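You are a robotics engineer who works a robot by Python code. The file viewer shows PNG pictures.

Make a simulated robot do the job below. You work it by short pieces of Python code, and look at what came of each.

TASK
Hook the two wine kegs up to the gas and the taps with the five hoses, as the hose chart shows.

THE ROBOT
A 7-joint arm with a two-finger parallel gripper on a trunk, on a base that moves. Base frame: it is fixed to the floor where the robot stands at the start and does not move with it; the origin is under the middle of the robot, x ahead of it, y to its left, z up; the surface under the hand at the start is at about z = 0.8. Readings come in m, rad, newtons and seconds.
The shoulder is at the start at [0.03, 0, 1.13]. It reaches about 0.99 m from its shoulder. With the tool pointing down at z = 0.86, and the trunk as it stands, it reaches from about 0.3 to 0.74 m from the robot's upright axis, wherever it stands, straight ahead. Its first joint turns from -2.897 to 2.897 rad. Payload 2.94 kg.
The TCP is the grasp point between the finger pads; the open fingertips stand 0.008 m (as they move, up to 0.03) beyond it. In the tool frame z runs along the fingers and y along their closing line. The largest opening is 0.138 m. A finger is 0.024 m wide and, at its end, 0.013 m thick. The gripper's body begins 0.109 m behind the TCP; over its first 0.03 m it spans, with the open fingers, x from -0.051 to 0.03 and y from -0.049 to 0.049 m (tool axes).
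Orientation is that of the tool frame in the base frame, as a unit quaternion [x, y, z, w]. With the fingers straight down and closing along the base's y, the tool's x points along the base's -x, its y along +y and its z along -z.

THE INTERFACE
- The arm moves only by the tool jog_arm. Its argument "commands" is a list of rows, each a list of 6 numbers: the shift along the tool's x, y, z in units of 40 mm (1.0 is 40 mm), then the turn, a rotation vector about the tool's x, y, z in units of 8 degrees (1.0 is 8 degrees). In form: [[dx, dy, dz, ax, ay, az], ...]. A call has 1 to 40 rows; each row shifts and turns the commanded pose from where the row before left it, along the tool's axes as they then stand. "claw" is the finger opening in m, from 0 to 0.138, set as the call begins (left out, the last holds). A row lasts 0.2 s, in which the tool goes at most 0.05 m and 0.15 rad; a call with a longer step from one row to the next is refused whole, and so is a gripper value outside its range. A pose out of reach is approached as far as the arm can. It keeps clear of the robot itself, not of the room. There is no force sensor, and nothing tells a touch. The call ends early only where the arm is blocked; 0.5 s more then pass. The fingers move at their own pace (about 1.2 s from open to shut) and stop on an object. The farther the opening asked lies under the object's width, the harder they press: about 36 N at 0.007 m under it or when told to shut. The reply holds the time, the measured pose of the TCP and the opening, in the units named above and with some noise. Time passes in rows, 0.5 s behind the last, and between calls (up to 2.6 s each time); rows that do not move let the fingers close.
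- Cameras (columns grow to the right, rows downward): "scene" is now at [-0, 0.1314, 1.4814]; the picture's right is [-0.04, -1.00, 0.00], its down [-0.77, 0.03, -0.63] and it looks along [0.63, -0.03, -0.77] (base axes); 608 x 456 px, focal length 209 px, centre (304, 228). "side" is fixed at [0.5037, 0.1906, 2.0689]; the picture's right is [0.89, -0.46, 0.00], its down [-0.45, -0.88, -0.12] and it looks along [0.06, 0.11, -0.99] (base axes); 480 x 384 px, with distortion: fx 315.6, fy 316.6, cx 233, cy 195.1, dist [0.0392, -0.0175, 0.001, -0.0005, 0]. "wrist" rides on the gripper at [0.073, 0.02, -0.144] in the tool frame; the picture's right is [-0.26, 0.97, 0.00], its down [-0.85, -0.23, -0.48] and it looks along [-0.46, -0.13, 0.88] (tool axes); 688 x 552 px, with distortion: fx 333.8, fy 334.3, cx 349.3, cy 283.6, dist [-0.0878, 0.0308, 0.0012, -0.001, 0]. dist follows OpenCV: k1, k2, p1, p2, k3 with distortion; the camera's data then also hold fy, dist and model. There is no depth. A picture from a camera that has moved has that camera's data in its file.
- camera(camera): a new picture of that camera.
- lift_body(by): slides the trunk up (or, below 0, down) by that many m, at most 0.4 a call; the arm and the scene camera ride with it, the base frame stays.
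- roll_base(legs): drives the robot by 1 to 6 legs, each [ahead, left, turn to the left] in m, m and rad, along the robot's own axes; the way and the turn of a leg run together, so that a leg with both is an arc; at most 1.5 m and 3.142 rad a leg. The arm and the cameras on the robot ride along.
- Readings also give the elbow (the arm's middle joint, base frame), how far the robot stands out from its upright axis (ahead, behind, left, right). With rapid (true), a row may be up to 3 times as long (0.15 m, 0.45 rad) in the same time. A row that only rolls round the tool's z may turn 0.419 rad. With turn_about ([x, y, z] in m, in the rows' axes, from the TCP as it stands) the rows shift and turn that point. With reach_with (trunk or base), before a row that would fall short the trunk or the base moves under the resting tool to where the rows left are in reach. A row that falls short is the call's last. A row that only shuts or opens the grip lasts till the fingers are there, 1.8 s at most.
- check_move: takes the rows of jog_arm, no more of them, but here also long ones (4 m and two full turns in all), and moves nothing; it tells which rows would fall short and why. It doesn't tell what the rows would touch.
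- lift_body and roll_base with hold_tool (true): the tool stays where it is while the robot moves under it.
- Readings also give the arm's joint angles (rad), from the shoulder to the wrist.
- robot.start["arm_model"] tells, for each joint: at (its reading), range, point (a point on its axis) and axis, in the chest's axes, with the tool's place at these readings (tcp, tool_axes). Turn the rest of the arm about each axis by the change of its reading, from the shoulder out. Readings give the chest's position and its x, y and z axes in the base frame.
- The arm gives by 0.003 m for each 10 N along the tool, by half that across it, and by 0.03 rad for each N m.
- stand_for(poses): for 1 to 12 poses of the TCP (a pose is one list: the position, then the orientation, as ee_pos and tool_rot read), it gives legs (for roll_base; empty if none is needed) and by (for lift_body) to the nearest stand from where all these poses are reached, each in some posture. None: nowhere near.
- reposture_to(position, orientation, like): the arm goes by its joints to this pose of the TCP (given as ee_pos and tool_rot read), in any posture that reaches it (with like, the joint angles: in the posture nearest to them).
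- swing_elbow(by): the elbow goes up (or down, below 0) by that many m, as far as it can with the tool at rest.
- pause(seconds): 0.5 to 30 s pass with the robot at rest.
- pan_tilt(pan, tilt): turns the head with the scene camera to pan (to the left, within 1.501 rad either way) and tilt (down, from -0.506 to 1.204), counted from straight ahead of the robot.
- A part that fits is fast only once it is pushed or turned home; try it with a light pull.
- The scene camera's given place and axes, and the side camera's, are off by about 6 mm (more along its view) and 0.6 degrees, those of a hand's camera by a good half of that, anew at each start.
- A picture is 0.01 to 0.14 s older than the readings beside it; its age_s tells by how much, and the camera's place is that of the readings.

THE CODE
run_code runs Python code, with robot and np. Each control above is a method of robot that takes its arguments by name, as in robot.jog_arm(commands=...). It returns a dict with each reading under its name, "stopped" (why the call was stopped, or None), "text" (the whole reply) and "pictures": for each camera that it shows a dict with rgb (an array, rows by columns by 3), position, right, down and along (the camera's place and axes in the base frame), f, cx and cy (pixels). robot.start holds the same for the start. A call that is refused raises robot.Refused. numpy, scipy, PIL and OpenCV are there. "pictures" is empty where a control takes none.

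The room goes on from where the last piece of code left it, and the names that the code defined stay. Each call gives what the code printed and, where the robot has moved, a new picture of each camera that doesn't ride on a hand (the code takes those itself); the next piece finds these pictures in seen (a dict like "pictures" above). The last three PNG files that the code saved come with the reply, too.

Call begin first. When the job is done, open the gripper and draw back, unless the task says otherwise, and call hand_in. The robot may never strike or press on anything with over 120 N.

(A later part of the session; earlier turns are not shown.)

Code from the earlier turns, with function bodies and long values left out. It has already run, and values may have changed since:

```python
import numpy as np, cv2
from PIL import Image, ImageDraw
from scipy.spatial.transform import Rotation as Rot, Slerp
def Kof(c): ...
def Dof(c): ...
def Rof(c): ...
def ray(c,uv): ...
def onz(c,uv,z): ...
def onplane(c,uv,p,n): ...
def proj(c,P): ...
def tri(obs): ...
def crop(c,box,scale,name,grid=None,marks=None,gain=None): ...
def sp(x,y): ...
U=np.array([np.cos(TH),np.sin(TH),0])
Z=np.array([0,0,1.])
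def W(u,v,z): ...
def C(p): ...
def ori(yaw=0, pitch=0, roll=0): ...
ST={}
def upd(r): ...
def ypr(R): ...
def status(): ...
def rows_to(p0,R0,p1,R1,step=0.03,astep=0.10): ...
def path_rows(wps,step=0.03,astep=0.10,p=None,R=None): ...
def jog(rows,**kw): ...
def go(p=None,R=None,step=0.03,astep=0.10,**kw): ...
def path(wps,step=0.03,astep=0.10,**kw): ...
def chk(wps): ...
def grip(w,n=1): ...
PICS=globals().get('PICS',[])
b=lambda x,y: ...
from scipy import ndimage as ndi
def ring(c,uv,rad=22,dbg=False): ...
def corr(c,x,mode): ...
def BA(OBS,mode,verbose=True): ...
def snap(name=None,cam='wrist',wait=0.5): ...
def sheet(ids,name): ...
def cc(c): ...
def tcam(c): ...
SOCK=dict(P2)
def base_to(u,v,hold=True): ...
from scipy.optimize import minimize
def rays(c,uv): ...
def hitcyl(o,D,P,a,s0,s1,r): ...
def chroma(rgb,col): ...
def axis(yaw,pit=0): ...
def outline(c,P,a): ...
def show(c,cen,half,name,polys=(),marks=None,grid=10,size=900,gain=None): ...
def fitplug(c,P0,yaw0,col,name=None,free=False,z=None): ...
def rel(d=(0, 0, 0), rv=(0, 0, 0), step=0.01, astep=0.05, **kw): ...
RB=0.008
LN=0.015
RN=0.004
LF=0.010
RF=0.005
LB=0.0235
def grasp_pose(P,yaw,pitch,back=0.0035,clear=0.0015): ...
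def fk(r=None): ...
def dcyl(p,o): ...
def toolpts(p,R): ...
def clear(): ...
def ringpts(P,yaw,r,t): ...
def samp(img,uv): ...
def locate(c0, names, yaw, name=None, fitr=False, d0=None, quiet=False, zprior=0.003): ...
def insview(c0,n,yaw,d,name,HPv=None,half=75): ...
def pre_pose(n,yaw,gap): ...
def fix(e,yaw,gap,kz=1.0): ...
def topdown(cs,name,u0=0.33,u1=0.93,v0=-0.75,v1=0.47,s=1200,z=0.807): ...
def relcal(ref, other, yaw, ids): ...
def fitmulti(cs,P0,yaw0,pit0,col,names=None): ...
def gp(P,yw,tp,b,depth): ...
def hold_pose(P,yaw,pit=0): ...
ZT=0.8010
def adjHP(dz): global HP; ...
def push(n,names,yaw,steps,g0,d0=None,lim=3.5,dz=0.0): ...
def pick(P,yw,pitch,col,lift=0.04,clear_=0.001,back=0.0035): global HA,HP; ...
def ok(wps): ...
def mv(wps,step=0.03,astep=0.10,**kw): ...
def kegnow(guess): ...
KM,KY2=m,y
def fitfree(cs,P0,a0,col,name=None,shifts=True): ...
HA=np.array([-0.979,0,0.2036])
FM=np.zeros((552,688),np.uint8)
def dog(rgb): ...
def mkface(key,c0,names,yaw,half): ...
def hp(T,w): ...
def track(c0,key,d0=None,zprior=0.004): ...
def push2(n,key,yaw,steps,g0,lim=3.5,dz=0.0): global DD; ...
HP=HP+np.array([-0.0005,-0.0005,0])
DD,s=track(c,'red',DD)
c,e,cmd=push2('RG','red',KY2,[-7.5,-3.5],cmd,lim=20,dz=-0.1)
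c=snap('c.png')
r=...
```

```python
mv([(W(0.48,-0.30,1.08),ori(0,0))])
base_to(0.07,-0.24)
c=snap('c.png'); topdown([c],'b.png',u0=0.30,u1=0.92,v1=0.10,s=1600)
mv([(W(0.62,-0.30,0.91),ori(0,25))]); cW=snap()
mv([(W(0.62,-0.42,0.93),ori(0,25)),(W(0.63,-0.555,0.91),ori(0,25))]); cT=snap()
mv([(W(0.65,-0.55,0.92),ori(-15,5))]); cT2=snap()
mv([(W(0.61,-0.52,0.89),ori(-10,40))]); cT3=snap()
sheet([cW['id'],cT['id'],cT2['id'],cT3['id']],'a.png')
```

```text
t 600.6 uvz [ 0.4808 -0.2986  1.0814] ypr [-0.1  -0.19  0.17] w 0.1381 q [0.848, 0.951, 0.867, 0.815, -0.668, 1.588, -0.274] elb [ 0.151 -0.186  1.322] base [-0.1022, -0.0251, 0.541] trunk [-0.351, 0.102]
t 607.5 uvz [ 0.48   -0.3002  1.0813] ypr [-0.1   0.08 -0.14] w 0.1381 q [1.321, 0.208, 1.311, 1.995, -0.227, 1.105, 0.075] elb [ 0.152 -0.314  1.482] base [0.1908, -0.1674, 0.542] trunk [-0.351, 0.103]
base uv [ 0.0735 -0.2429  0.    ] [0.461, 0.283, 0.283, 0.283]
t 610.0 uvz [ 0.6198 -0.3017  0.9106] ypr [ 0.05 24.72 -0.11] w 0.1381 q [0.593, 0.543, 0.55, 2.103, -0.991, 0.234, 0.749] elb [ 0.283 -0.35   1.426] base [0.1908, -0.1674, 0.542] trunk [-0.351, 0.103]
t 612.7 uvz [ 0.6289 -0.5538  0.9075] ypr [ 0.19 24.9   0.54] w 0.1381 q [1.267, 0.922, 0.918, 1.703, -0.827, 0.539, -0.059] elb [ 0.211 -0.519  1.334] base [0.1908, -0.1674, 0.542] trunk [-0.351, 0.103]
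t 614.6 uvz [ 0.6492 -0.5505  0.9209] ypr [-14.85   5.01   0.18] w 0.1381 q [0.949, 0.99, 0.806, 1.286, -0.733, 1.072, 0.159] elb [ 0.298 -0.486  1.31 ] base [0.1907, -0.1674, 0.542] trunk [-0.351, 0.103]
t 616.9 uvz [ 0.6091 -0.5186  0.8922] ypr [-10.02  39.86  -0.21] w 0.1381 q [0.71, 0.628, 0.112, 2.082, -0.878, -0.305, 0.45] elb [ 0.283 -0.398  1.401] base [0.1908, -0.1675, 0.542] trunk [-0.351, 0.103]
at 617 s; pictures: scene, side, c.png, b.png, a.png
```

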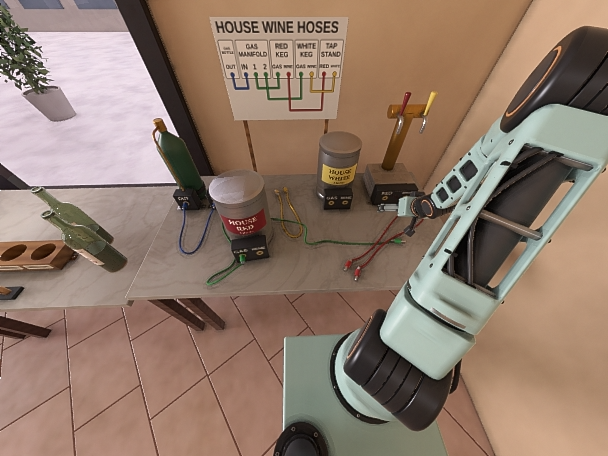

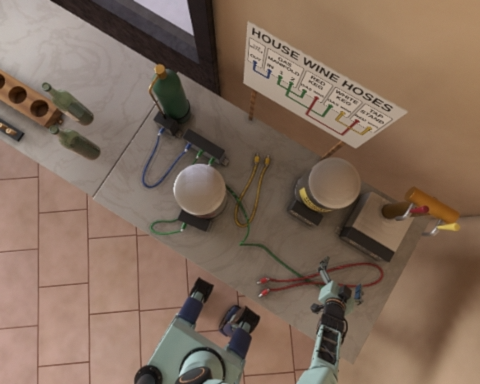

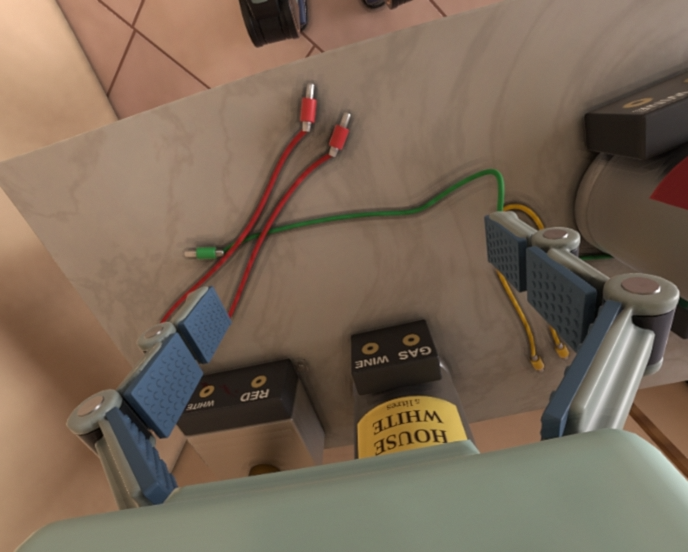

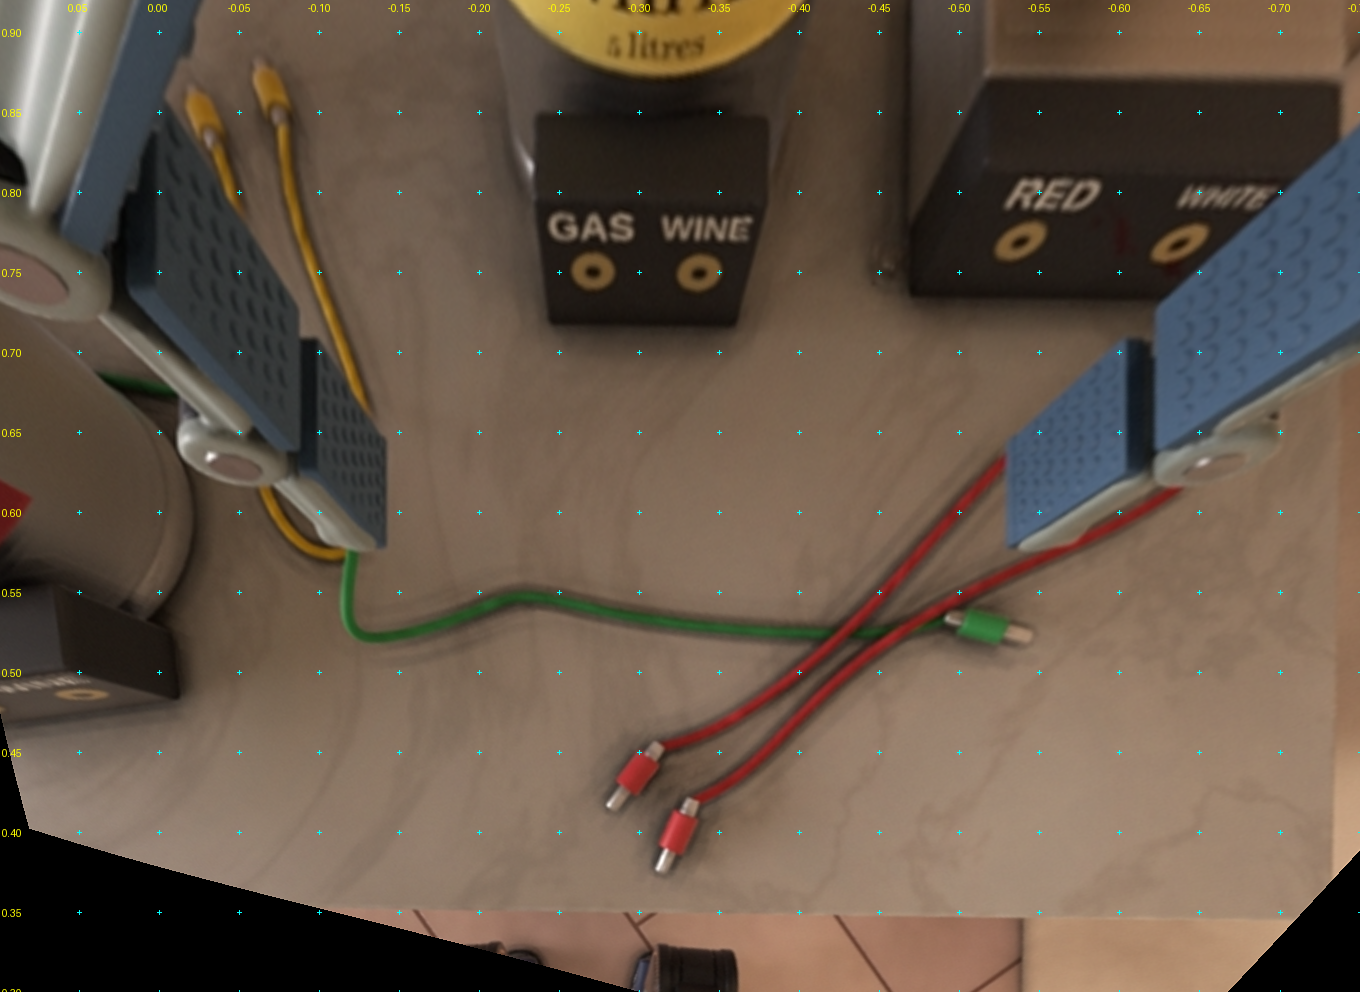

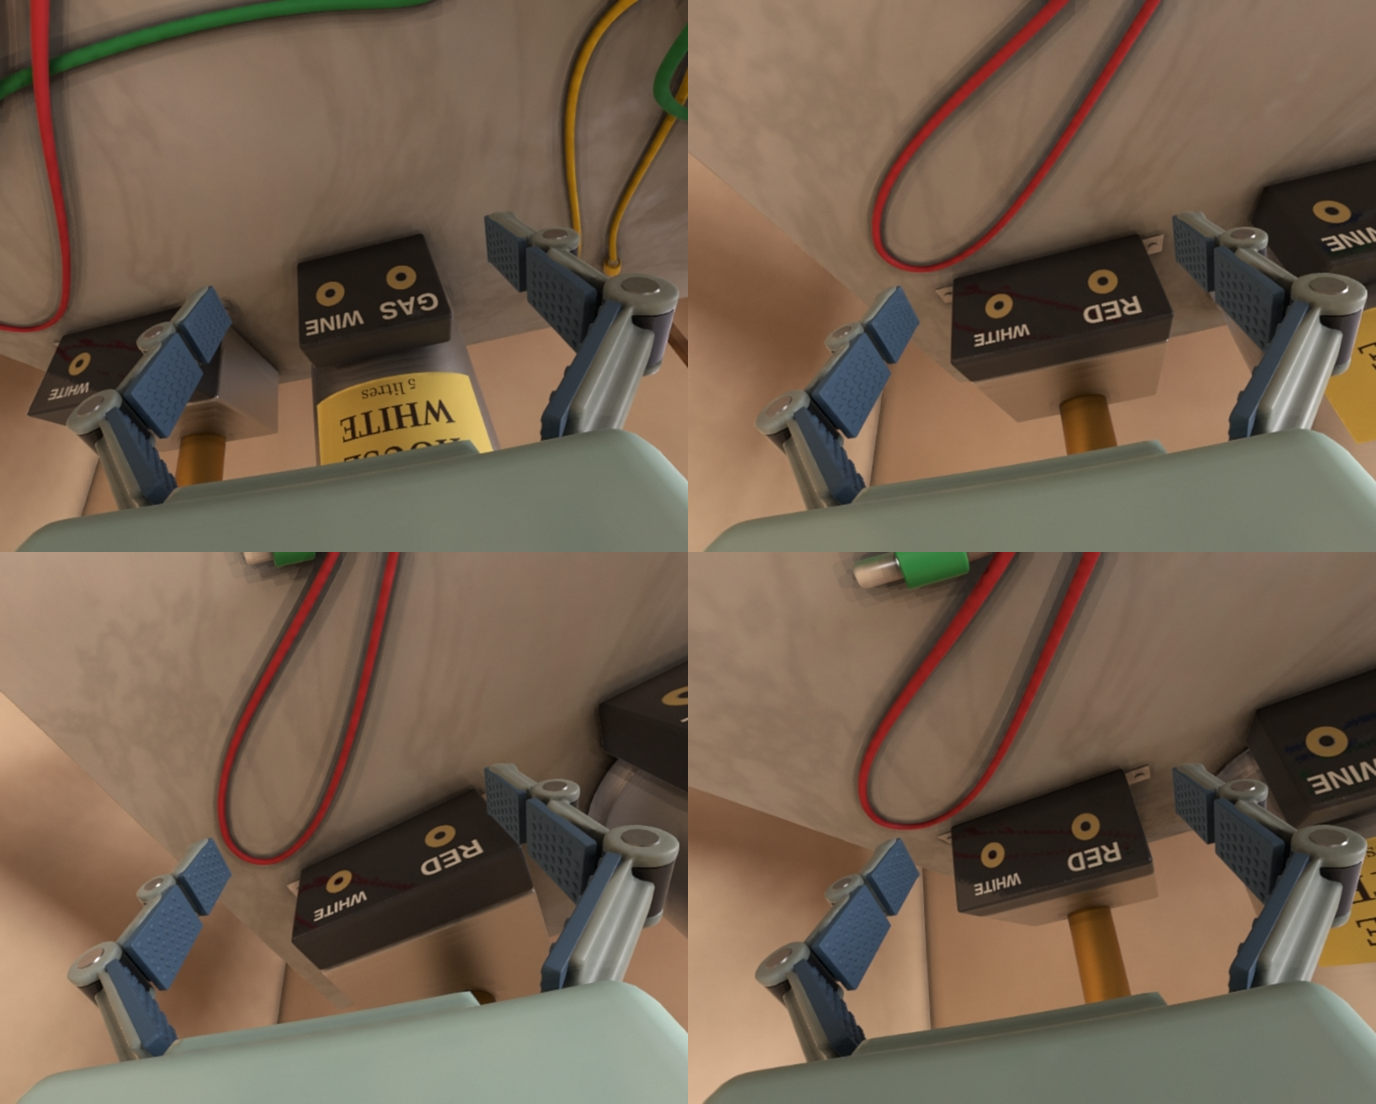

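```python
for n in ['TR','TW','WG','WW']:
    obs=[]
    for k in [cW,cT,cT2,cT3,PICS[11],PICS[12],PICS[13]]:
        uv=proj(cc(k),SOCK[n])
        if not(25<uv[0]<660 and 25<uv[1]<420): continue
        if (n,k['id']) in [('TR',cW['id']),('TR',12),('TR',13),('TW',12),('WW',11),('WW',cT2['id'])]: continue
        p,e=ring(k,uv); obs.append((cc(k),p))
    P,e=tri(obs); print(n,C(P),e); SOCK[n]=P
for a_,b_ in [('TR','TW'),('WG','WW')]:
    dd=C(SOCK[a_]-SOCK[b_]); print(np.degrees(np.arctan2(-dd[0],dd[1])),np.linalg.norm(dd))
P,yw=fitplug(c,onz(cc(c),(308,110),0.809),155,'r')
pg,Rg=grasp_pose(P,yw,12)
mv([(W(0.52,-0.42,0.96),ori(10,5))],claw=0.028)
upd(robot.swing_elbow(by=-0.06)); status()
chk([(W(0.45,-0.36,0.93),ori(80,5)),(pg+Z*0.035,Rg),(pg,Rg)])
```

```text
TR [ 0.7326 -0.5134  0.8469] [array([0.7, 0.7]), array([ 0.6, -0.2]), array([-1. , -0.5]), array([-0.2,  0. ])]
TW [ 0.7298 -0.6025  0.8481] [array([ 1.1, -0.2]), array([0.8, 0.8]), array([ 0.4, -0.6]), array([-0.6, -0.2]), array([-0.4,  0.1]), array([-1.4,  0.1])]
WG [ 0.7133 -0.2722  0.8485] [array([ 0.8, -0.2]), array([-0.8, -0.4]), array([-0.5,  0.8]), array([ 0.3, -0.1])]
WW [ 0.7138 -0.332   0.8473] [array([ 0.9, -0.4]), array([2.1, 0. ]), array([-2.2,  0.1]), array([-0.7,  0.7]), array([-0.1, -0.4])]
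-1.7896523268339941 0.08917526721531623
0.49215697029600186 0.05979861836489254
plug [ 0.3994 -0.3233  0.809 ] yaw 155.9 pit 0.0 loss 14.0 in tool [ 0.081  -0.0224  0.2722]
t 619.3 uvz [ 0.5205 -0.4217  0.9598] ypr [9.73 5.08 0.15] w 0.0276 q [1.323, 0.719, 1.19, 1.979, -0.806, 0.93, 0.073] elb [ 0.191 -0.476  1.394] base [0.1908, -0.1674, 0.542] trunk [-0.351, 0.103]
t 620.2 uvz [ 0.5207 -0.422   0.9596] ypr [9.73 5.08 0.15] w 0.0276 q [1.403, 0.935, 1.4, 1.977, -1.037, 1.115, 0.234] elb [ 0.179 -0.525  1.34 ] base [0.1908, -0.1674, 0.542] trunk [-0.351, 0.103]
every row is in reach
at 620 s; pictures: scene, side
```

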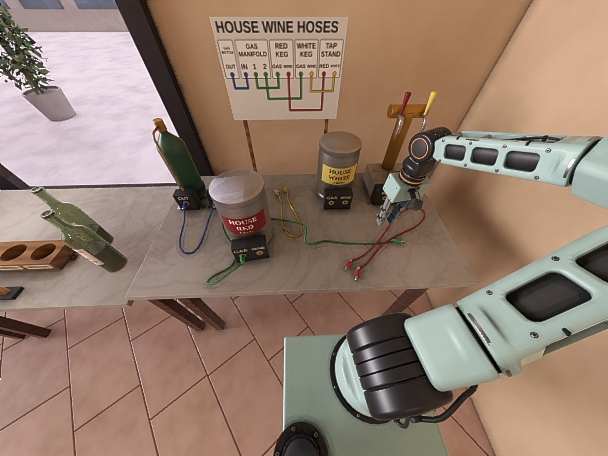

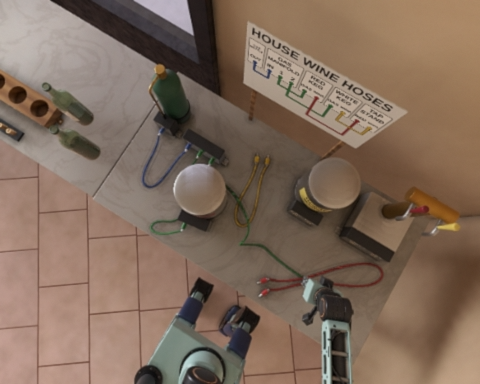

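```python
def blk(names,ks,sp):
    ms=[];ys=[]
    for k in ks:
        Ps=[onz(cc(k),ring(k,proj(cc(k),SOCK[n]))[0],0.8468) for n in names]; dd=C(Ps[0]-Ps[1])
        ms.append((Ps[0]+Ps[1])/2); ys.append(np.degrees(np.arctan2(-dd[0],dd[1]))); print(C(ms[-1]),'%.2f %.4f'%(ys[-1],np.linalg.norm(dd)))
    m=np.mean(ms,0); y=np.mean(ys)
    SOCK[names[0]]=m+axis(y+90)*sp/2; SOCK[names[1]]=m-axis(y+90)*sp/2; return y
TY=blk(['TR','TW'],[cT,cT2,cT3,PICS[11]],0.09); WY=blk(['WG','WW'],[cW,PICS[12],PICS[13]],0.06); print(TY,WY)
mkface('tap',cT,['TR','TW'],TY,0.085); mkface('white',cW,['WG','WW'],WY,0.056)
mv([(W(0.45,-0.36,0.93),ori(80,5)),(pg+Z*0.035,Rg)])
cA=snap(); P,yw,pt=fitmulti([c,cA],P,yw,0,'r','a.png')
```

```text
[ 0.7308 -0.5585  0.8468] -0.91 0.0894
[ 0.7319 -0.5587  0.8468] -0.92 0.0899
[ 0.7342 -0.5584  0.8468] -0.68 0.0909
[ 0.7322 -0.5584  0.8468] -0.83 0.0901
[ 0.7152 -0.3029  0.8468] -0.81 0.0603
[ 0.7142 -0.3015  0.8468] -0.85 0.0598
[ 0.7163 -0.3013  0.8468] -0.94 0.0605
-0.8355161024913383 -0.867626716659505
locate d(uvz mm) [-0.2  -0.21 -1.19] r 0.01210 n {'TR': 72, 'TW': 72} rms 0.06
locate d(uvz mm) [-1.1  -0.95  0.4 ] r 0.01210 n {'WG': 72, 'WW': 72} rms 0.09
t 626.1 uvz [ 0.4071 -0.325   0.867 ] ypr [156.27  11.84  -0.16] w 0.0276 q [1.356, 1.367, 1.459, 2.234, -1.276, 1.424, -1.922] elb [ 0.205 -0.581  1.203] base [0.1908, -0.1674, 0.542] trunk [-0.351, 0.103]
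plug [ 0.3994 -0.3238  0.8139] yaw 157.5 pit -9.8 loss 107.0
at 627 s; pictures: scene, side, a.png
```

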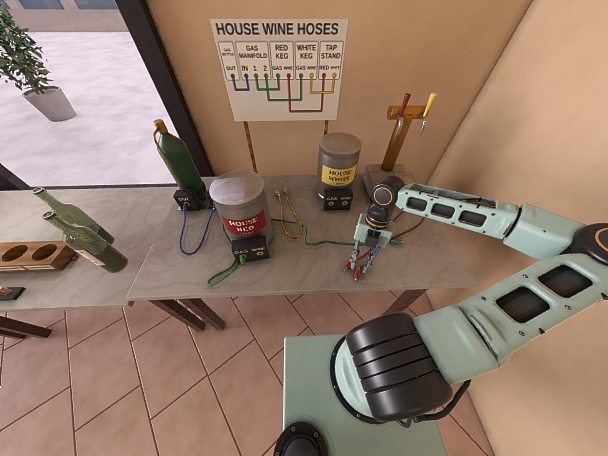

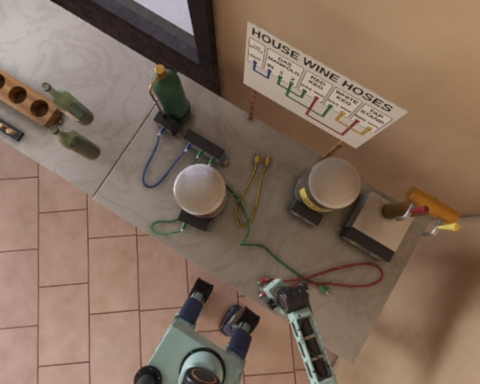

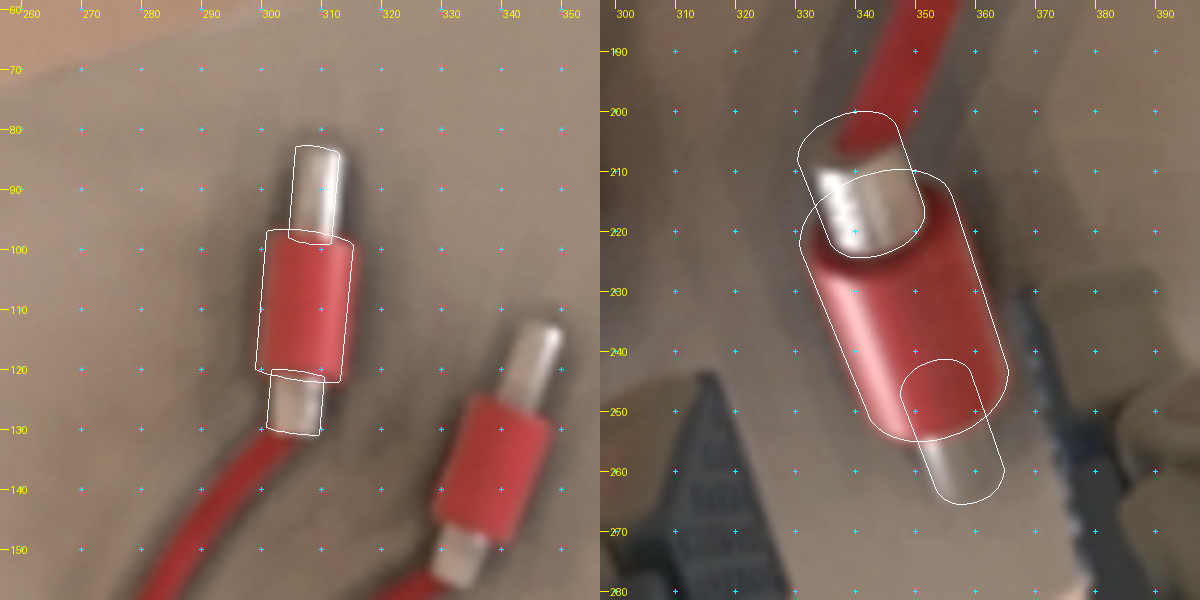

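```python
mv([(P+Z*0.075-axis(yw-85)*0.035,ori(yw-85,20))],claw=0.07); cB=snap()
P,a=fitfree([cA,cB],P,axis(yw,pt),'r','a.png'); ca=C(a); yw=np.degrees(np.arctan2(ca[1],ca[0])); pt=np.degrees(np.arcsin(ca[2])); print(yw,pt)
```

```text
t 630.0 uvz [ 0.3889 -0.3585  0.8897] ypr [72.45 19.86 -0.04] w 0.0698 q [1.799, 1.276, 1.489, 2.367, -1.15, 1.061, -0.846] elb [ 0.049 -0.586  1.232] base [0.1908, -0.1674, 0.542] trunk [-0.351, 0.103]
plug [ 0.3975 -0.3228  0.8104] axis [-0.9106  0.3711 -0.1818] loss 117.7 off [[0.0, 0.0], [0.2, 0.1]]
157.825024602288 -10.47284599508782
at 630 s; pictures: scene, side, a.png
```

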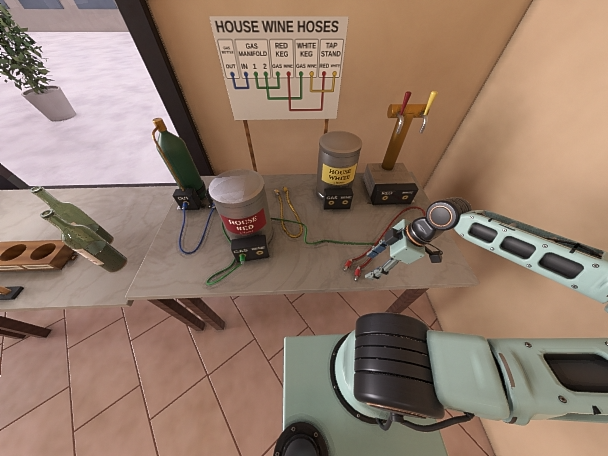

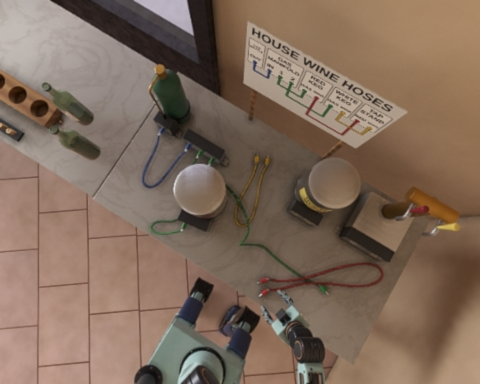

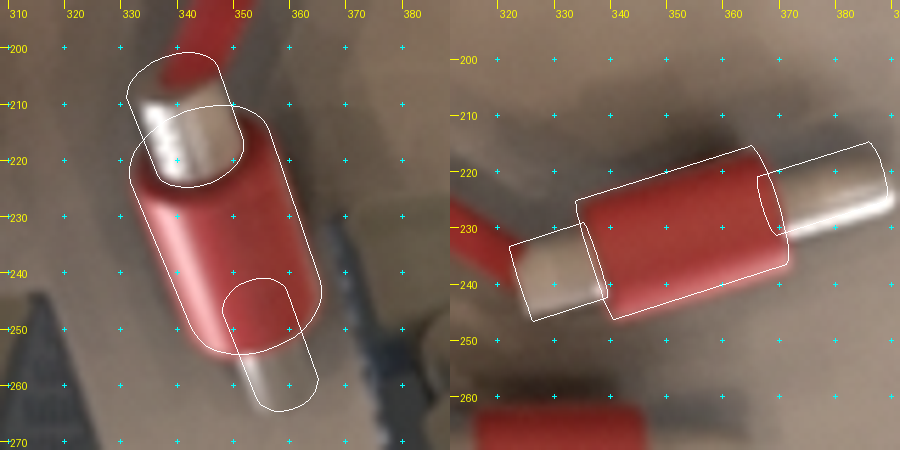

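```python
def fit1(c0,P0,yaw0,pit0,col,free_pit=False):
    c=cc(c0); P0=np.array(P0,float)
    for it in range(2):
        uv=proj(c,P0); dist=np.linalg.norm(P0-c['position']); h=int(0.022/dist*334)+4
        x0,y0=int(uv[0])-h,int(uv[1])-h
        im=np.array(Image.fromarray(c['rgb']).crop((x0,y0,x0+2*h,y0+2*h)))
        k=3; gx,gy=np.meshgrid(x0+(np.arange(2*h*k)+.5)/k-.5,y0+(np.arange(2*h*k)+.5)/k-.5)
        D=rays(c,np.c_[gx.ravel(),gy.ravel()]); o=np.array(c['position'])
        body=(hitcyl(o,D,P0,axis(yaw0,pit0),-LB/2,LB/2,RB)<np.inf).reshape(2*h,k,2*h,k).mean((1,3))>0.5
        wt=ndi.binary_dilation(body,iterations=5 if it==0 else 3); ringm=ndi.binary_dilation(body,iterations=8)&~ndi.binary_dilation(body,iterations=4)
        s=chroma(im,col); bg=np.median(s[ringm]); fg=np.percentile(s[body],50); m=np.clip(((s-bg)/(fg-bg)-0.2)/0.6,0,1)
        def f(x):
            P=P0+W(x[0],x[1],0)*1e-3; a=axis(yaw0+3*x[2],pit0+(3*x[3] if free_pit else 0))
            tb=hitcyl(o,D,P,a,-LB/2,LB/2,RB);tn=hitcyl(o,D,P,a,LB/2,LB/2+LN,RN);tf=hitcyl(o,D,P,a,-LB/2-LF,-LB/2,RF)
            M=((tb<np.inf)&(tb<=tn)&(tb<=tf)).reshape(2*h,k,2*h,k).mean((1,3))
            return (((ndi.gaussian_filter(M,0.7)-m)**2)*wt).sum()
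        n=4 if free_pit else 3
        r=minimize(f,np.zeros(n),method='Nelder-Mead',options=dict(initial_simplex=np.r_[np.zeros((1,n)),np.eye(n)*(2 if it==0 else 1)],xatol=0.04,fatol=0.02,maxfev=400))
        P0=P0+W(r.x[0],r.x[1],0)*1e-3; yaw0+=3*r.x[2]
        if free_pit: pit0+=3*r.x[3]
    print('plug',C(P0),'yaw %.1f pit %.1f loss %.1f'%(yaw0,pit0,r.fun),'in tool',c['R'].T@(P0-c['p']))
    return P0,yaw0,pit0
def pick2(P,yw,pt,tp,col,b=0.004,tipclear=0.0015,lift=0.04):
    global HP,HA
    P=P.copy(); P[2]=ZT+RB*np.cos(np.radians(pt))+LB/2*abs(np.sin(np.radians(pt)))
    def pose(P,yw):
        R=ori(yw,tp); s,co=np.sin(np.radians(tp)),np.cos(np.radians(tp))
        zt=ZT+tipclear+0.012*abs(s)+0.028*co; hz=(zt-P[2]+b*s)/co
        return P-R@np.array([-b,0,hz]),R
    pg,Rg=pose(P,yw); mv([(pg+Z*0.03,Rg)],claw=0.028); c=snap(); P,yw,_=fit1(c,P,yw,pt,col)
    pg,Rg=pose(P,yw); go(pg,Rg,step=0.008); c=snap(); zs=[ST['p'][2]]; status(); print('target z',pg[2])
    P,yw,_=fit1(c,P,yw,pt,col); show(c,(345,270),65,'a.png',outline(cc(c),P,axis(yw,pt)),gain=0.8)
    grip(0.0,2); zs.append(ST['p'][2]); status()
    HP=c['R'].T@(P-c['p']); HP[1]=0.0003; HA=c['R'].T@axis(yw,pt); HA[1]=0; HA/=np.linalg.norm(HA)
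    rel(Z*lift/2,step=0.01); zs.append(ST['p'][2]-lift/2)
    rel(Z*lift/2,step=0.01); zs.append(ST['p'][2]-lift); ch=snap()
    print('z readings',np.round(zs,4),'HA',HA); adjHP(np.mean(zs)-zs[0])
    show(ch,(345,270),65,'b.png',outline(tcam(ch),HP,HA),gain=0.8)
    return ch
ch=pick2(P,yw,-11,2,'r',b=0.004,tipclear=0.001)
```

```text
t 634.1 uvz [ 0.4022 -0.3247  0.8584] ypr [157.63   1.76   0.43] w 0.0274 q [1.405, 1.293, 1.456, 2.403, -1.433, 1.304, -1.808] elb [ 0.184 -0.583  1.225] base [0.1908, -0.1674, 0.542] trunk [-0.351, 0.103]
plug [ 0.3971 -0.3235  0.8111] yaw 157.7 pit -11.0 loss 110.9 in tool [-0.0028  0.0012  0.0477]
t 636.2 uvz [ 0.4022 -0.3258  0.8321] ypr [158.08   2.06  -0.18] w 0.0274 q [1.393, 1.325, 1.37, 2.395, -1.508, 1.26, -1.812] elb [ 0.192 -0.584  1.213] base [0.1908, -0.1674, 0.542] trunk [-0.351, 0.103]
target z 0.8304017371169647
plug [ 0.3983 -0.3239  0.8111] yaw 157.6 pit -11.0 loss 86.0 in tool [-0.0035 -0.0002  0.0211]
t 637.1 uvz [ 0.4022 -0.3258  0.832 ] ypr [158.08   2.06  -0.18] w 0.016 q [1.393, 1.325, 1.37, 2.395, -1.508, 1.26, -1.812] elb [ 0.192 -0.584  1.213] base [0.1908, -0.1674, 0.542] trunk [-0.351, 0.103]
z readings [0.8321 0.832  0.8309 0.8329] HA [-0.9741  0.      0.2259]
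HP [-0.0035  0.0003  0.021 ]
at 639 s; pictures: scene, side, a.png, b.png
```

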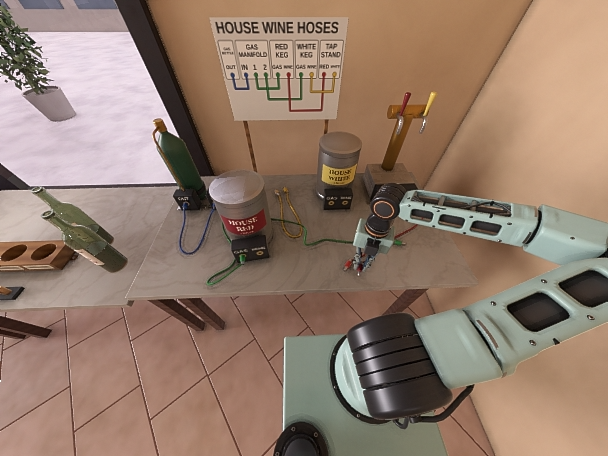

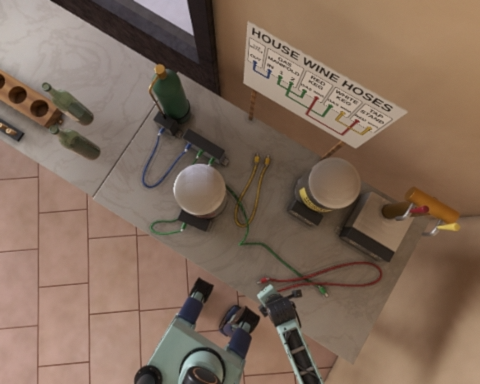

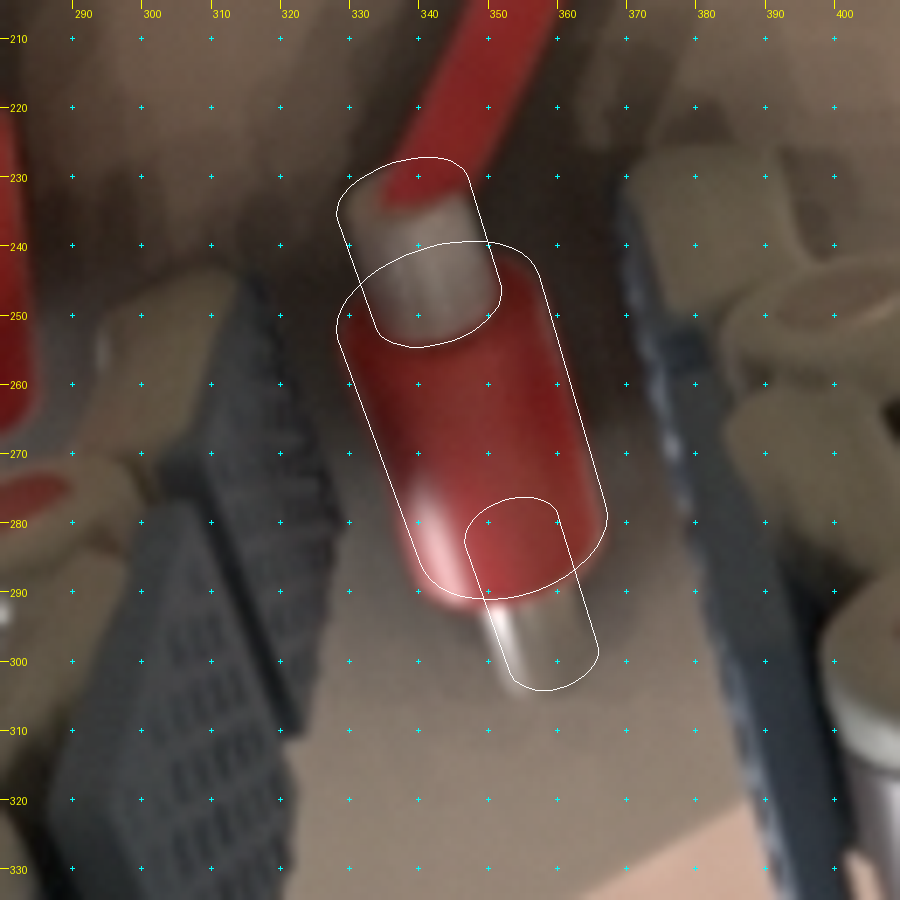

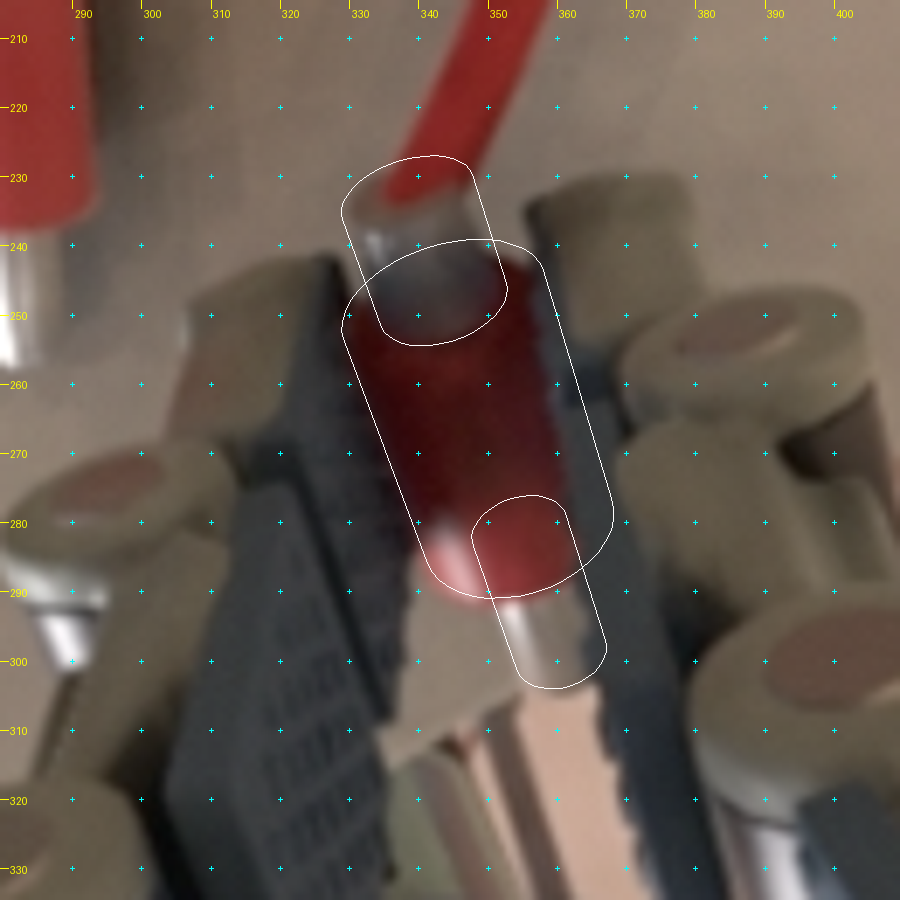

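```python
mv([hold_pose(W(0.43,-0.27,0.87),110,-5)],step=0.015)
base_to(-0.02,-0.17)
mv([hold_pose(W(0.43,-0.13,0.87),75,0),hold_pose(W(0.415,-0.02,0.86),35,0),hold_pose(W(0.41,0.008,0.85),KY2,0)],step=0.015)
p,R=pre_pose('RW',KY2,0.014); mv([(p,R)],step=0.01)
c=snap('c.png')
FM0=FM.copy()
def maskplug(c,n,yaw):
    # hide a seated neighbour plug and its hose from the tracker
    global FM
    FM=FM0.copy()
    for q in outline(cc(c),SOCK[n]-axis(yaw)*LB/2,axis(yaw)): cv2.fillPoly(FM,[q.astype(np.int32)],1)
    FM=cv2.dilate(FM,np.ones((3,3),np.uint8))
maskplug(c,'RG',KY2)
DD,s=track(c,'red'); print(C(DD)*1e3,s); e=insview(c,'RW',KY2,DD,None); d=locate(c,['RG','RW'],KY2)
fix(e+np.array([0,0,-0.0007]),KY2,0.003); status()
c=snap(); maskplug(c,'RG',KY2); DD,s=track(c,'red'); print(C(DD)*1e3,s); e=insview(c,'RW',KY2,DD,'a.png')
```

```text
t 641.5 uvz [ 0.4329 -0.2762  0.8899] ypr [109.81   8.16  -0.08] w 0.016 q [1.306, 1.236, 1.494, 2.293, -1.236, 1.216, -1.023] elb [ 0.219 -0.563  1.247] base [0.1908, -0.1674, 0.542] trunk [-0.351, 0.103]
t 644.5 uvz [ 0.4344 -0.2749  0.8895] ypr [109.81   8.16  -0.08] w 0.016 q [1.234, 1.29, 1.442, 1.922, -1.204, 1.319, -1.319] elb [ 0.146 -0.488  1.226] base [0.0749, -0.1523, 0.543] trunk [-0.349, 0.105]
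base uv [-0.0169 -0.1689  0.    ] [0.522, 0.283, 0.283, 0.39]
t 649.5 uvz [0.4011 0.007  0.8694] ypr [ 7.99 13.18 -0.02] w 0.016 q [0.508, 0.962, 1.222, 2.239, -1.511, 0.93, 1.524] elb [ 0.288 -0.291  1.327] base [0.0752, -0.1523, 0.543] trunk [-0.349, 0.105]
t 651.0 uvz [0.4283 0.0101 0.8654] ypr [ 7.63 13.04 -0.05] w 0.016 q [0.482, 0.99, 1.192, 2.152, -1.491, 0.932, 1.457] elb [ 0.291 -0.288  1.318] base [0.0752, -0.1523, 0.543] trunk [-0.349, 0.105]
  clear redkeg forearm 0.108 wrist 0.085 hand 0.063
[ 0.0752 -0.1707 -0.3827] 0.9845776454460805
socket - tip (ahead,left,up) mm [13.45  0.88  0.6 ] plug yaw 7.63 pitch -0.02
locate d(uvz mm) [ 0.12 -0.2  -0.42] r 0.01210 n {'RG': 53, 'RW': 33} rms 0.13
t 652.6 uvz [0.4386 0.013  0.8657] ypr [ 7.63 13.04 -0.05] w 0.016 q [0.475, 1.009, 1.196, 2.115, -1.485, 0.949, 1.431] elb [ 0.296 -0.289  1.31 ] base [0.0752, -0.1523, 0.543] trunk [-0.349, 0.105]
[-0.1974 -0.2787  0.1786] 0.9835926924717223
socket - tip (ahead,left,up) mm [ 3.15 -0.75  0.76] plug yaw 7.63 pitch -0.02
at 653 s; pictures: scene, side, c.png, a.png
```

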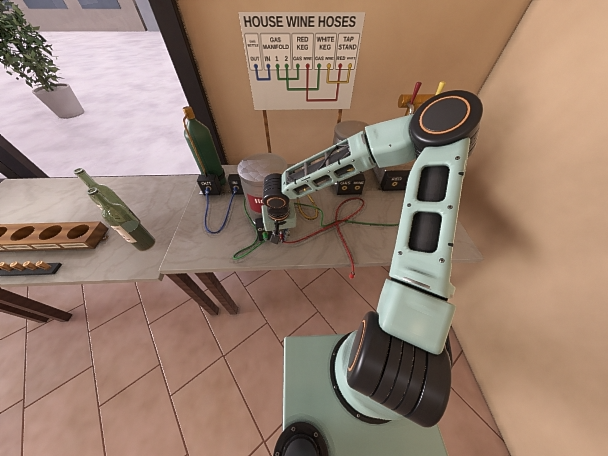

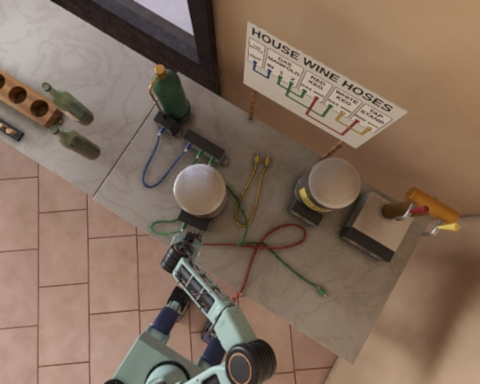

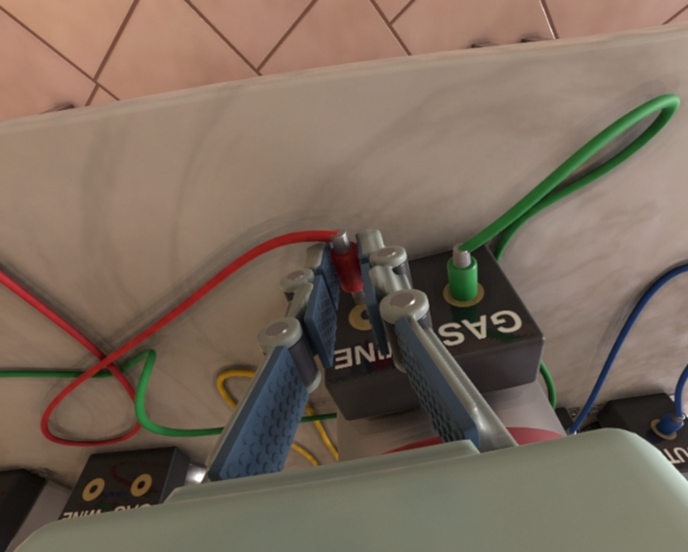

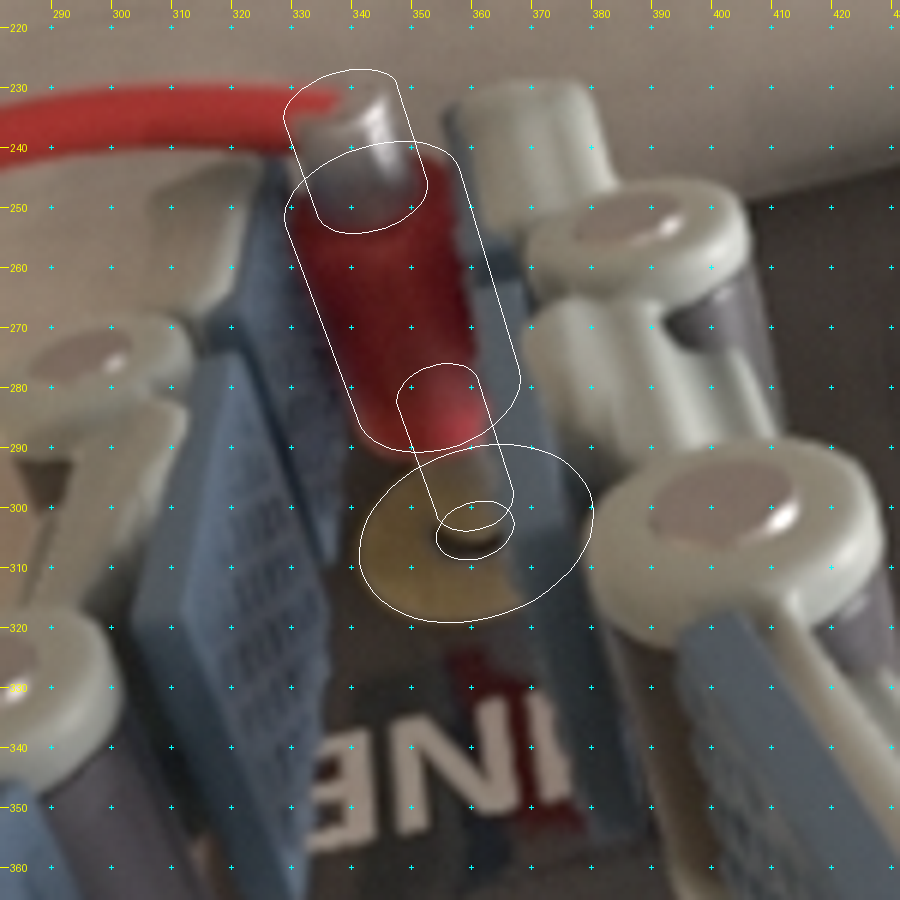

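```python
rel(axis(KY2+90)*-0.0007-Z*0.0008)
c,e,cmd=push2('RW','red',KY2,[3,3,3,3],e[0]*1e3,lim=2.8)
```

```text
cmd 0.2 [0.4425 0.0124 0.8639] [ 7.63 13.04 -0.05] d [ 0.4 -0.1 -0.8] 0.99 socket - tip (ahead,left,up) mm [-0.08  0.49  1.45] plug yaw 7.63 pitch -0.02
cmd -2.8 [0.445  0.013  0.8637] [ 7.64 12.83  0.03] d [-0.  -0.3 -1.1] 0.99 socket - tip (ahead,left,up) mm [-3.03  0.11  1.53] plug yaw 7.64 pitch -0.23
cmd -5.8 [0.4455 0.0128 0.8664] [ 7.72 12.64 -0.16] d [-1.  -0.6  1.3] 0.99 socket - tip (ahead,left,up) mm [-4.44  0.19  1.34] plug yaw 7.72 pitch -0.42
cmd -8.8 [0.4497 0.0145 0.8662] [ 7.48 12.78 -0.06] d [-0.7  0.2  1.5] 0.98 socket - tip (ahead,left,up) mm [-8.44  0.03  1.64] plug yaw 7.48 pitch -0.28
at 659 s; pictures: scene, side, b.png
```

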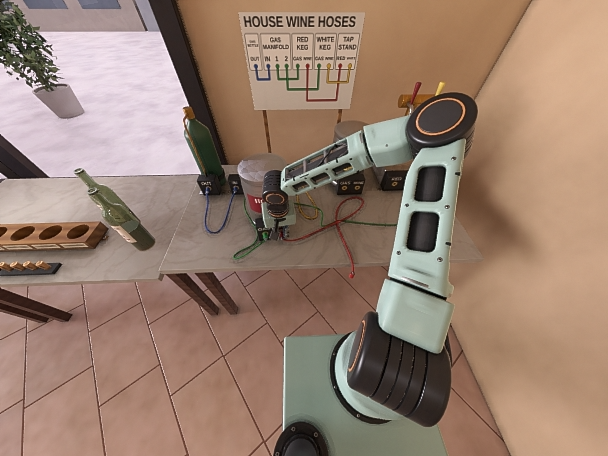

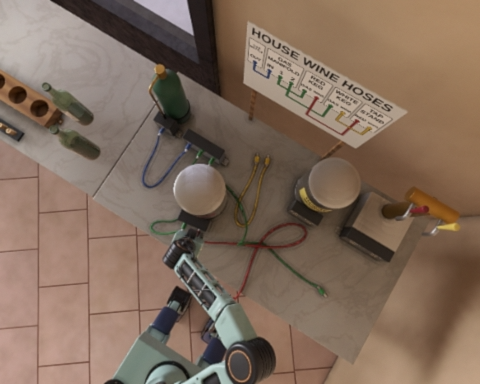

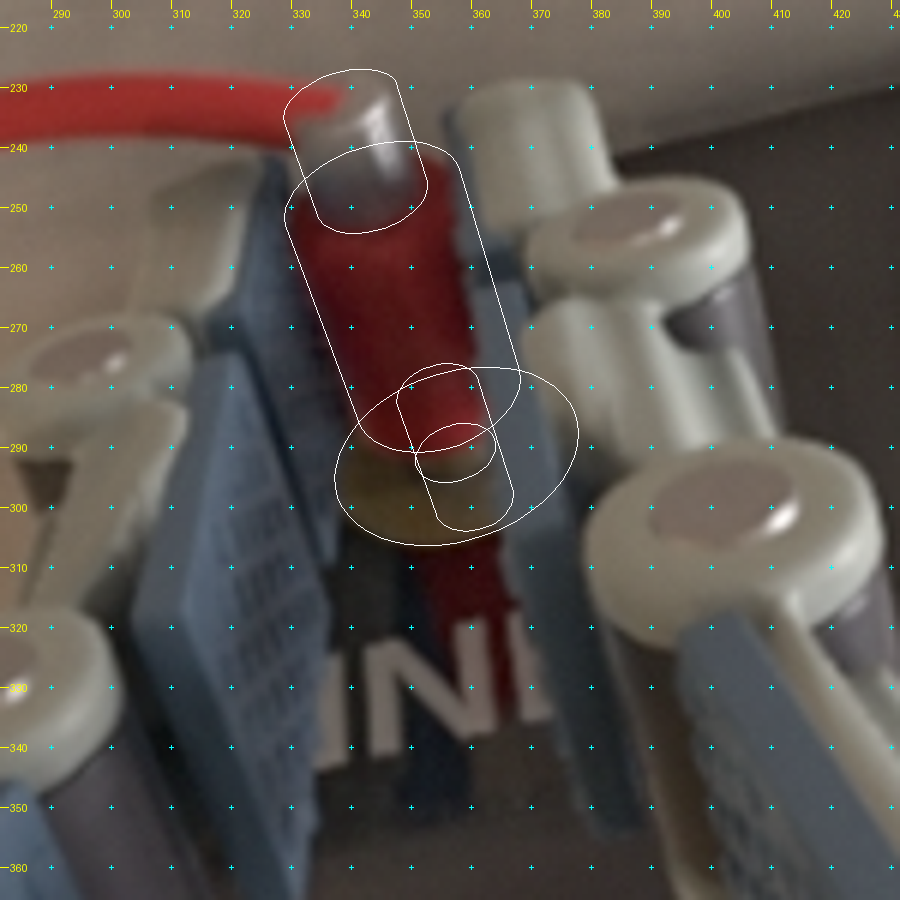

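```python
c,e,cmd=push2('RW','red',KY2,[3,3,2,2,2,1.5,1.5],cmd,lim=7.5,dz=-0.1)
```

```text
cmd -11.8 [0.4529 0.0134 0.8659] [ 7.62 12.64 -0.15] d [ 1.4 -0.9  1.1] 0.97 socket - tip (ahead,left,up) mm [-9.54  0.04  1.6 ] plug yaw 7.62 pitch -0.42
cmd -14.8 [0.4542 0.0153 0.8647] [ 7.58 12.52 -0.1 ] d [ 1.8  0.9 -0.2] 0.97 socket - tip (ahead,left,up) mm [-10.39   0.05   1.57] plug yaw 7.58 pitch -0.53
cmd -16.8 [0.4557 0.0147 0.8639] [ 7.58 12.52 -0.1 ] d [ 0.5 -0.1 -1.1] 0.95 socket - tip (ahead,left,up) mm [-13.23   0.05   1.52] plug yaw 7.58 pitch -0.53
cmd -18.8 [0.4572 0.0147 0.8653] [ 7.58 12.52 -0.1 ] d [ 0.2 -0.3  0.2] 0.94 socket - tip (ahead,left,up) mm [-15.03   0.08   1.44] plug yaw 7.58 pitch -0.53
cmd -20.8 [0.4573 0.0147 0.8654] [ 7.59 12.41 -0.07] d [ 0.3 -0.4  0.3] 0.94 socket - tip (ahead,left,up) mm [-15.03   0.08   1.45] plug yaw 7.59 pitch -0.64
cmd -22.3 [0.4574 0.0147 0.8655] [ 7.74 12.31 -0.04] d [ 0.1 -0.3  0.4] 0.94 socket - tip (ahead,left,up) mm [-15.22   0.03   1.5 ] plug yaw 7.74 pitch -0.74
cmd -23.8 [0.4575 0.0148 0.8656] [ 7.69 12.05 -0.07] d [ 0.2 -0.3  0.4] 0.94 socket - tip (ahead,left,up) mm [-15.17   0.03   1.54] plug yaw 7.69 pitch -1.01
at 666 s; pictures: scene, side, b.png
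```

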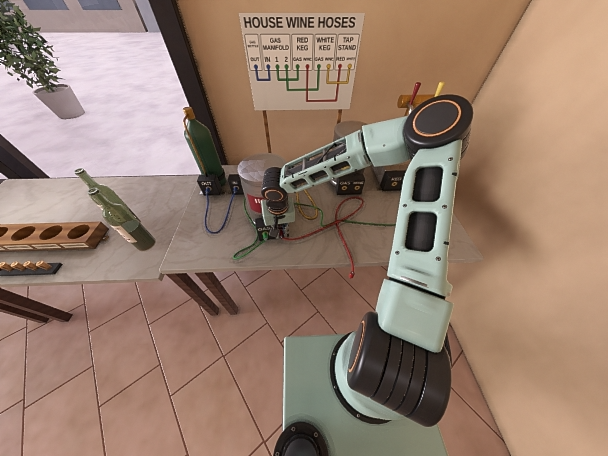

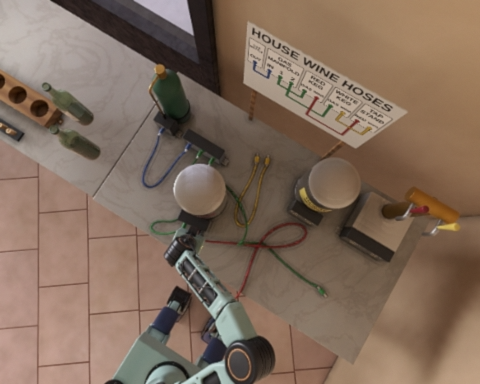

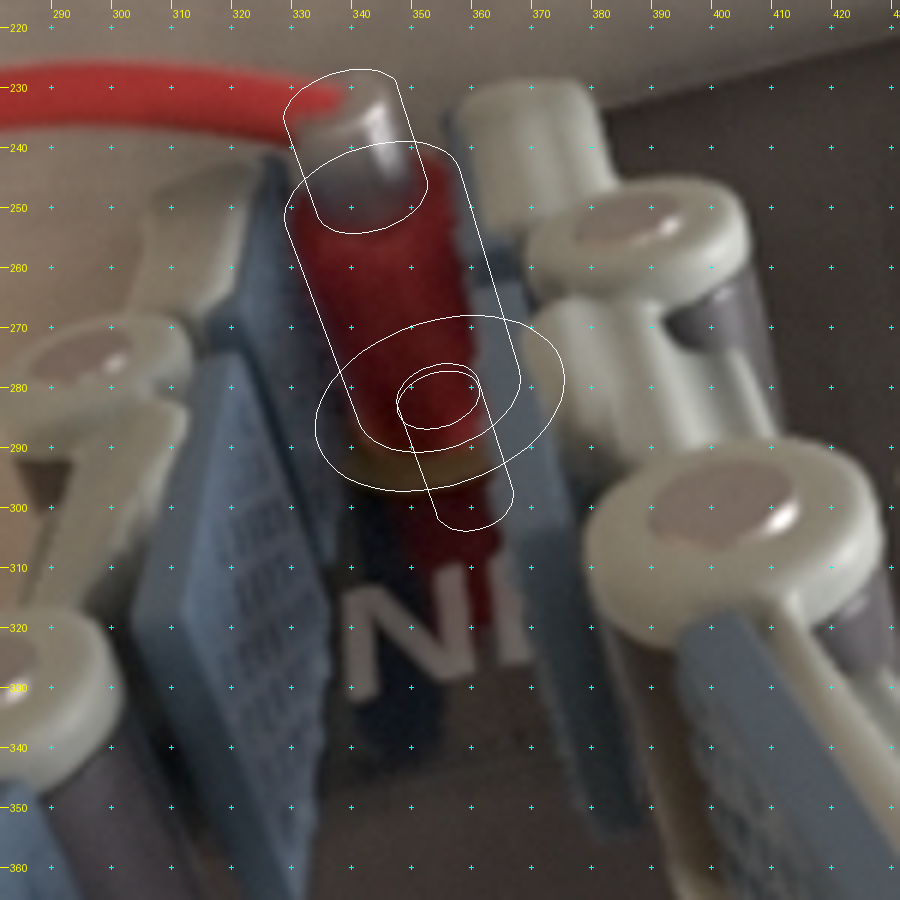

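```python
c,e,cmd=push2('RW','red',KY2,[-7.5,-3.5],cmd,lim=20,dz=-0.1)
rel(axis(KY2)*0.0035,step=0.002)
grip(0.030,2)
rel(Z*0.055-axis(KY2)*0.008,step=0.012); status()
c=snap(); show(c,proj(cc(c),SOCK['RW']-U*0.02)+np.array([40,0]),110,'a.png',gain=0.8)
mv([(W(0.42,-0.08,0.98),ori(0,10)),(W(0.43,-0.27,1.06),ori(0,0))],claw=0.138)
c=snap('c.png'); topdown([c],'b.png',u0=0.26,u1=0.85,v1=0.10,s=1600)
```

```text
cmd -16.3 [0.4572 0.0146 0.8653] [ 7.74 12.57 -0.01] d [ 0.  -0.3  0.3] 0.94 socket - tip (ahead,left,up) mm [-15.17   0.03   1.47] plug yaw 7.74 pitch -0.49
cmd -12.8 [0.457  0.0145 0.8651] [ 7.64 13.08  0.06] d [ 0.3 -0.4  0.3] 0.94 socket - tip (ahead,left,up) mm [-14.9    0.08   1.35] plug yaw 7.64 pitch 0.02
t 671.3 uvz [0.451  0.0136 0.9192] ypr [ 7.62 12.79 -0.08] w 0.0305 q [0.527, 0.944, 1.304, 2.063, -1.326, 1.012, 1.299] elb [ 0.28  -0.296  1.336] base [0.0752, -0.1523, 0.543] trunk [-0.349, 0.105]
t 674.4 uvz [ 0.4315 -0.2696  1.0591] ypr [ 0.26 -0.06  0.61] w 0.138 q [1.281, 0.937, 1.665, 1.857, -0.927, 1.47, 0.557] elb [ 0.119 -0.437  1.343] base [0.0752, -0.1523, 0.543] trunk [-0.349, 0.105]
at 675 s; pictures: scene, side, a.png, c.png, b.png
```

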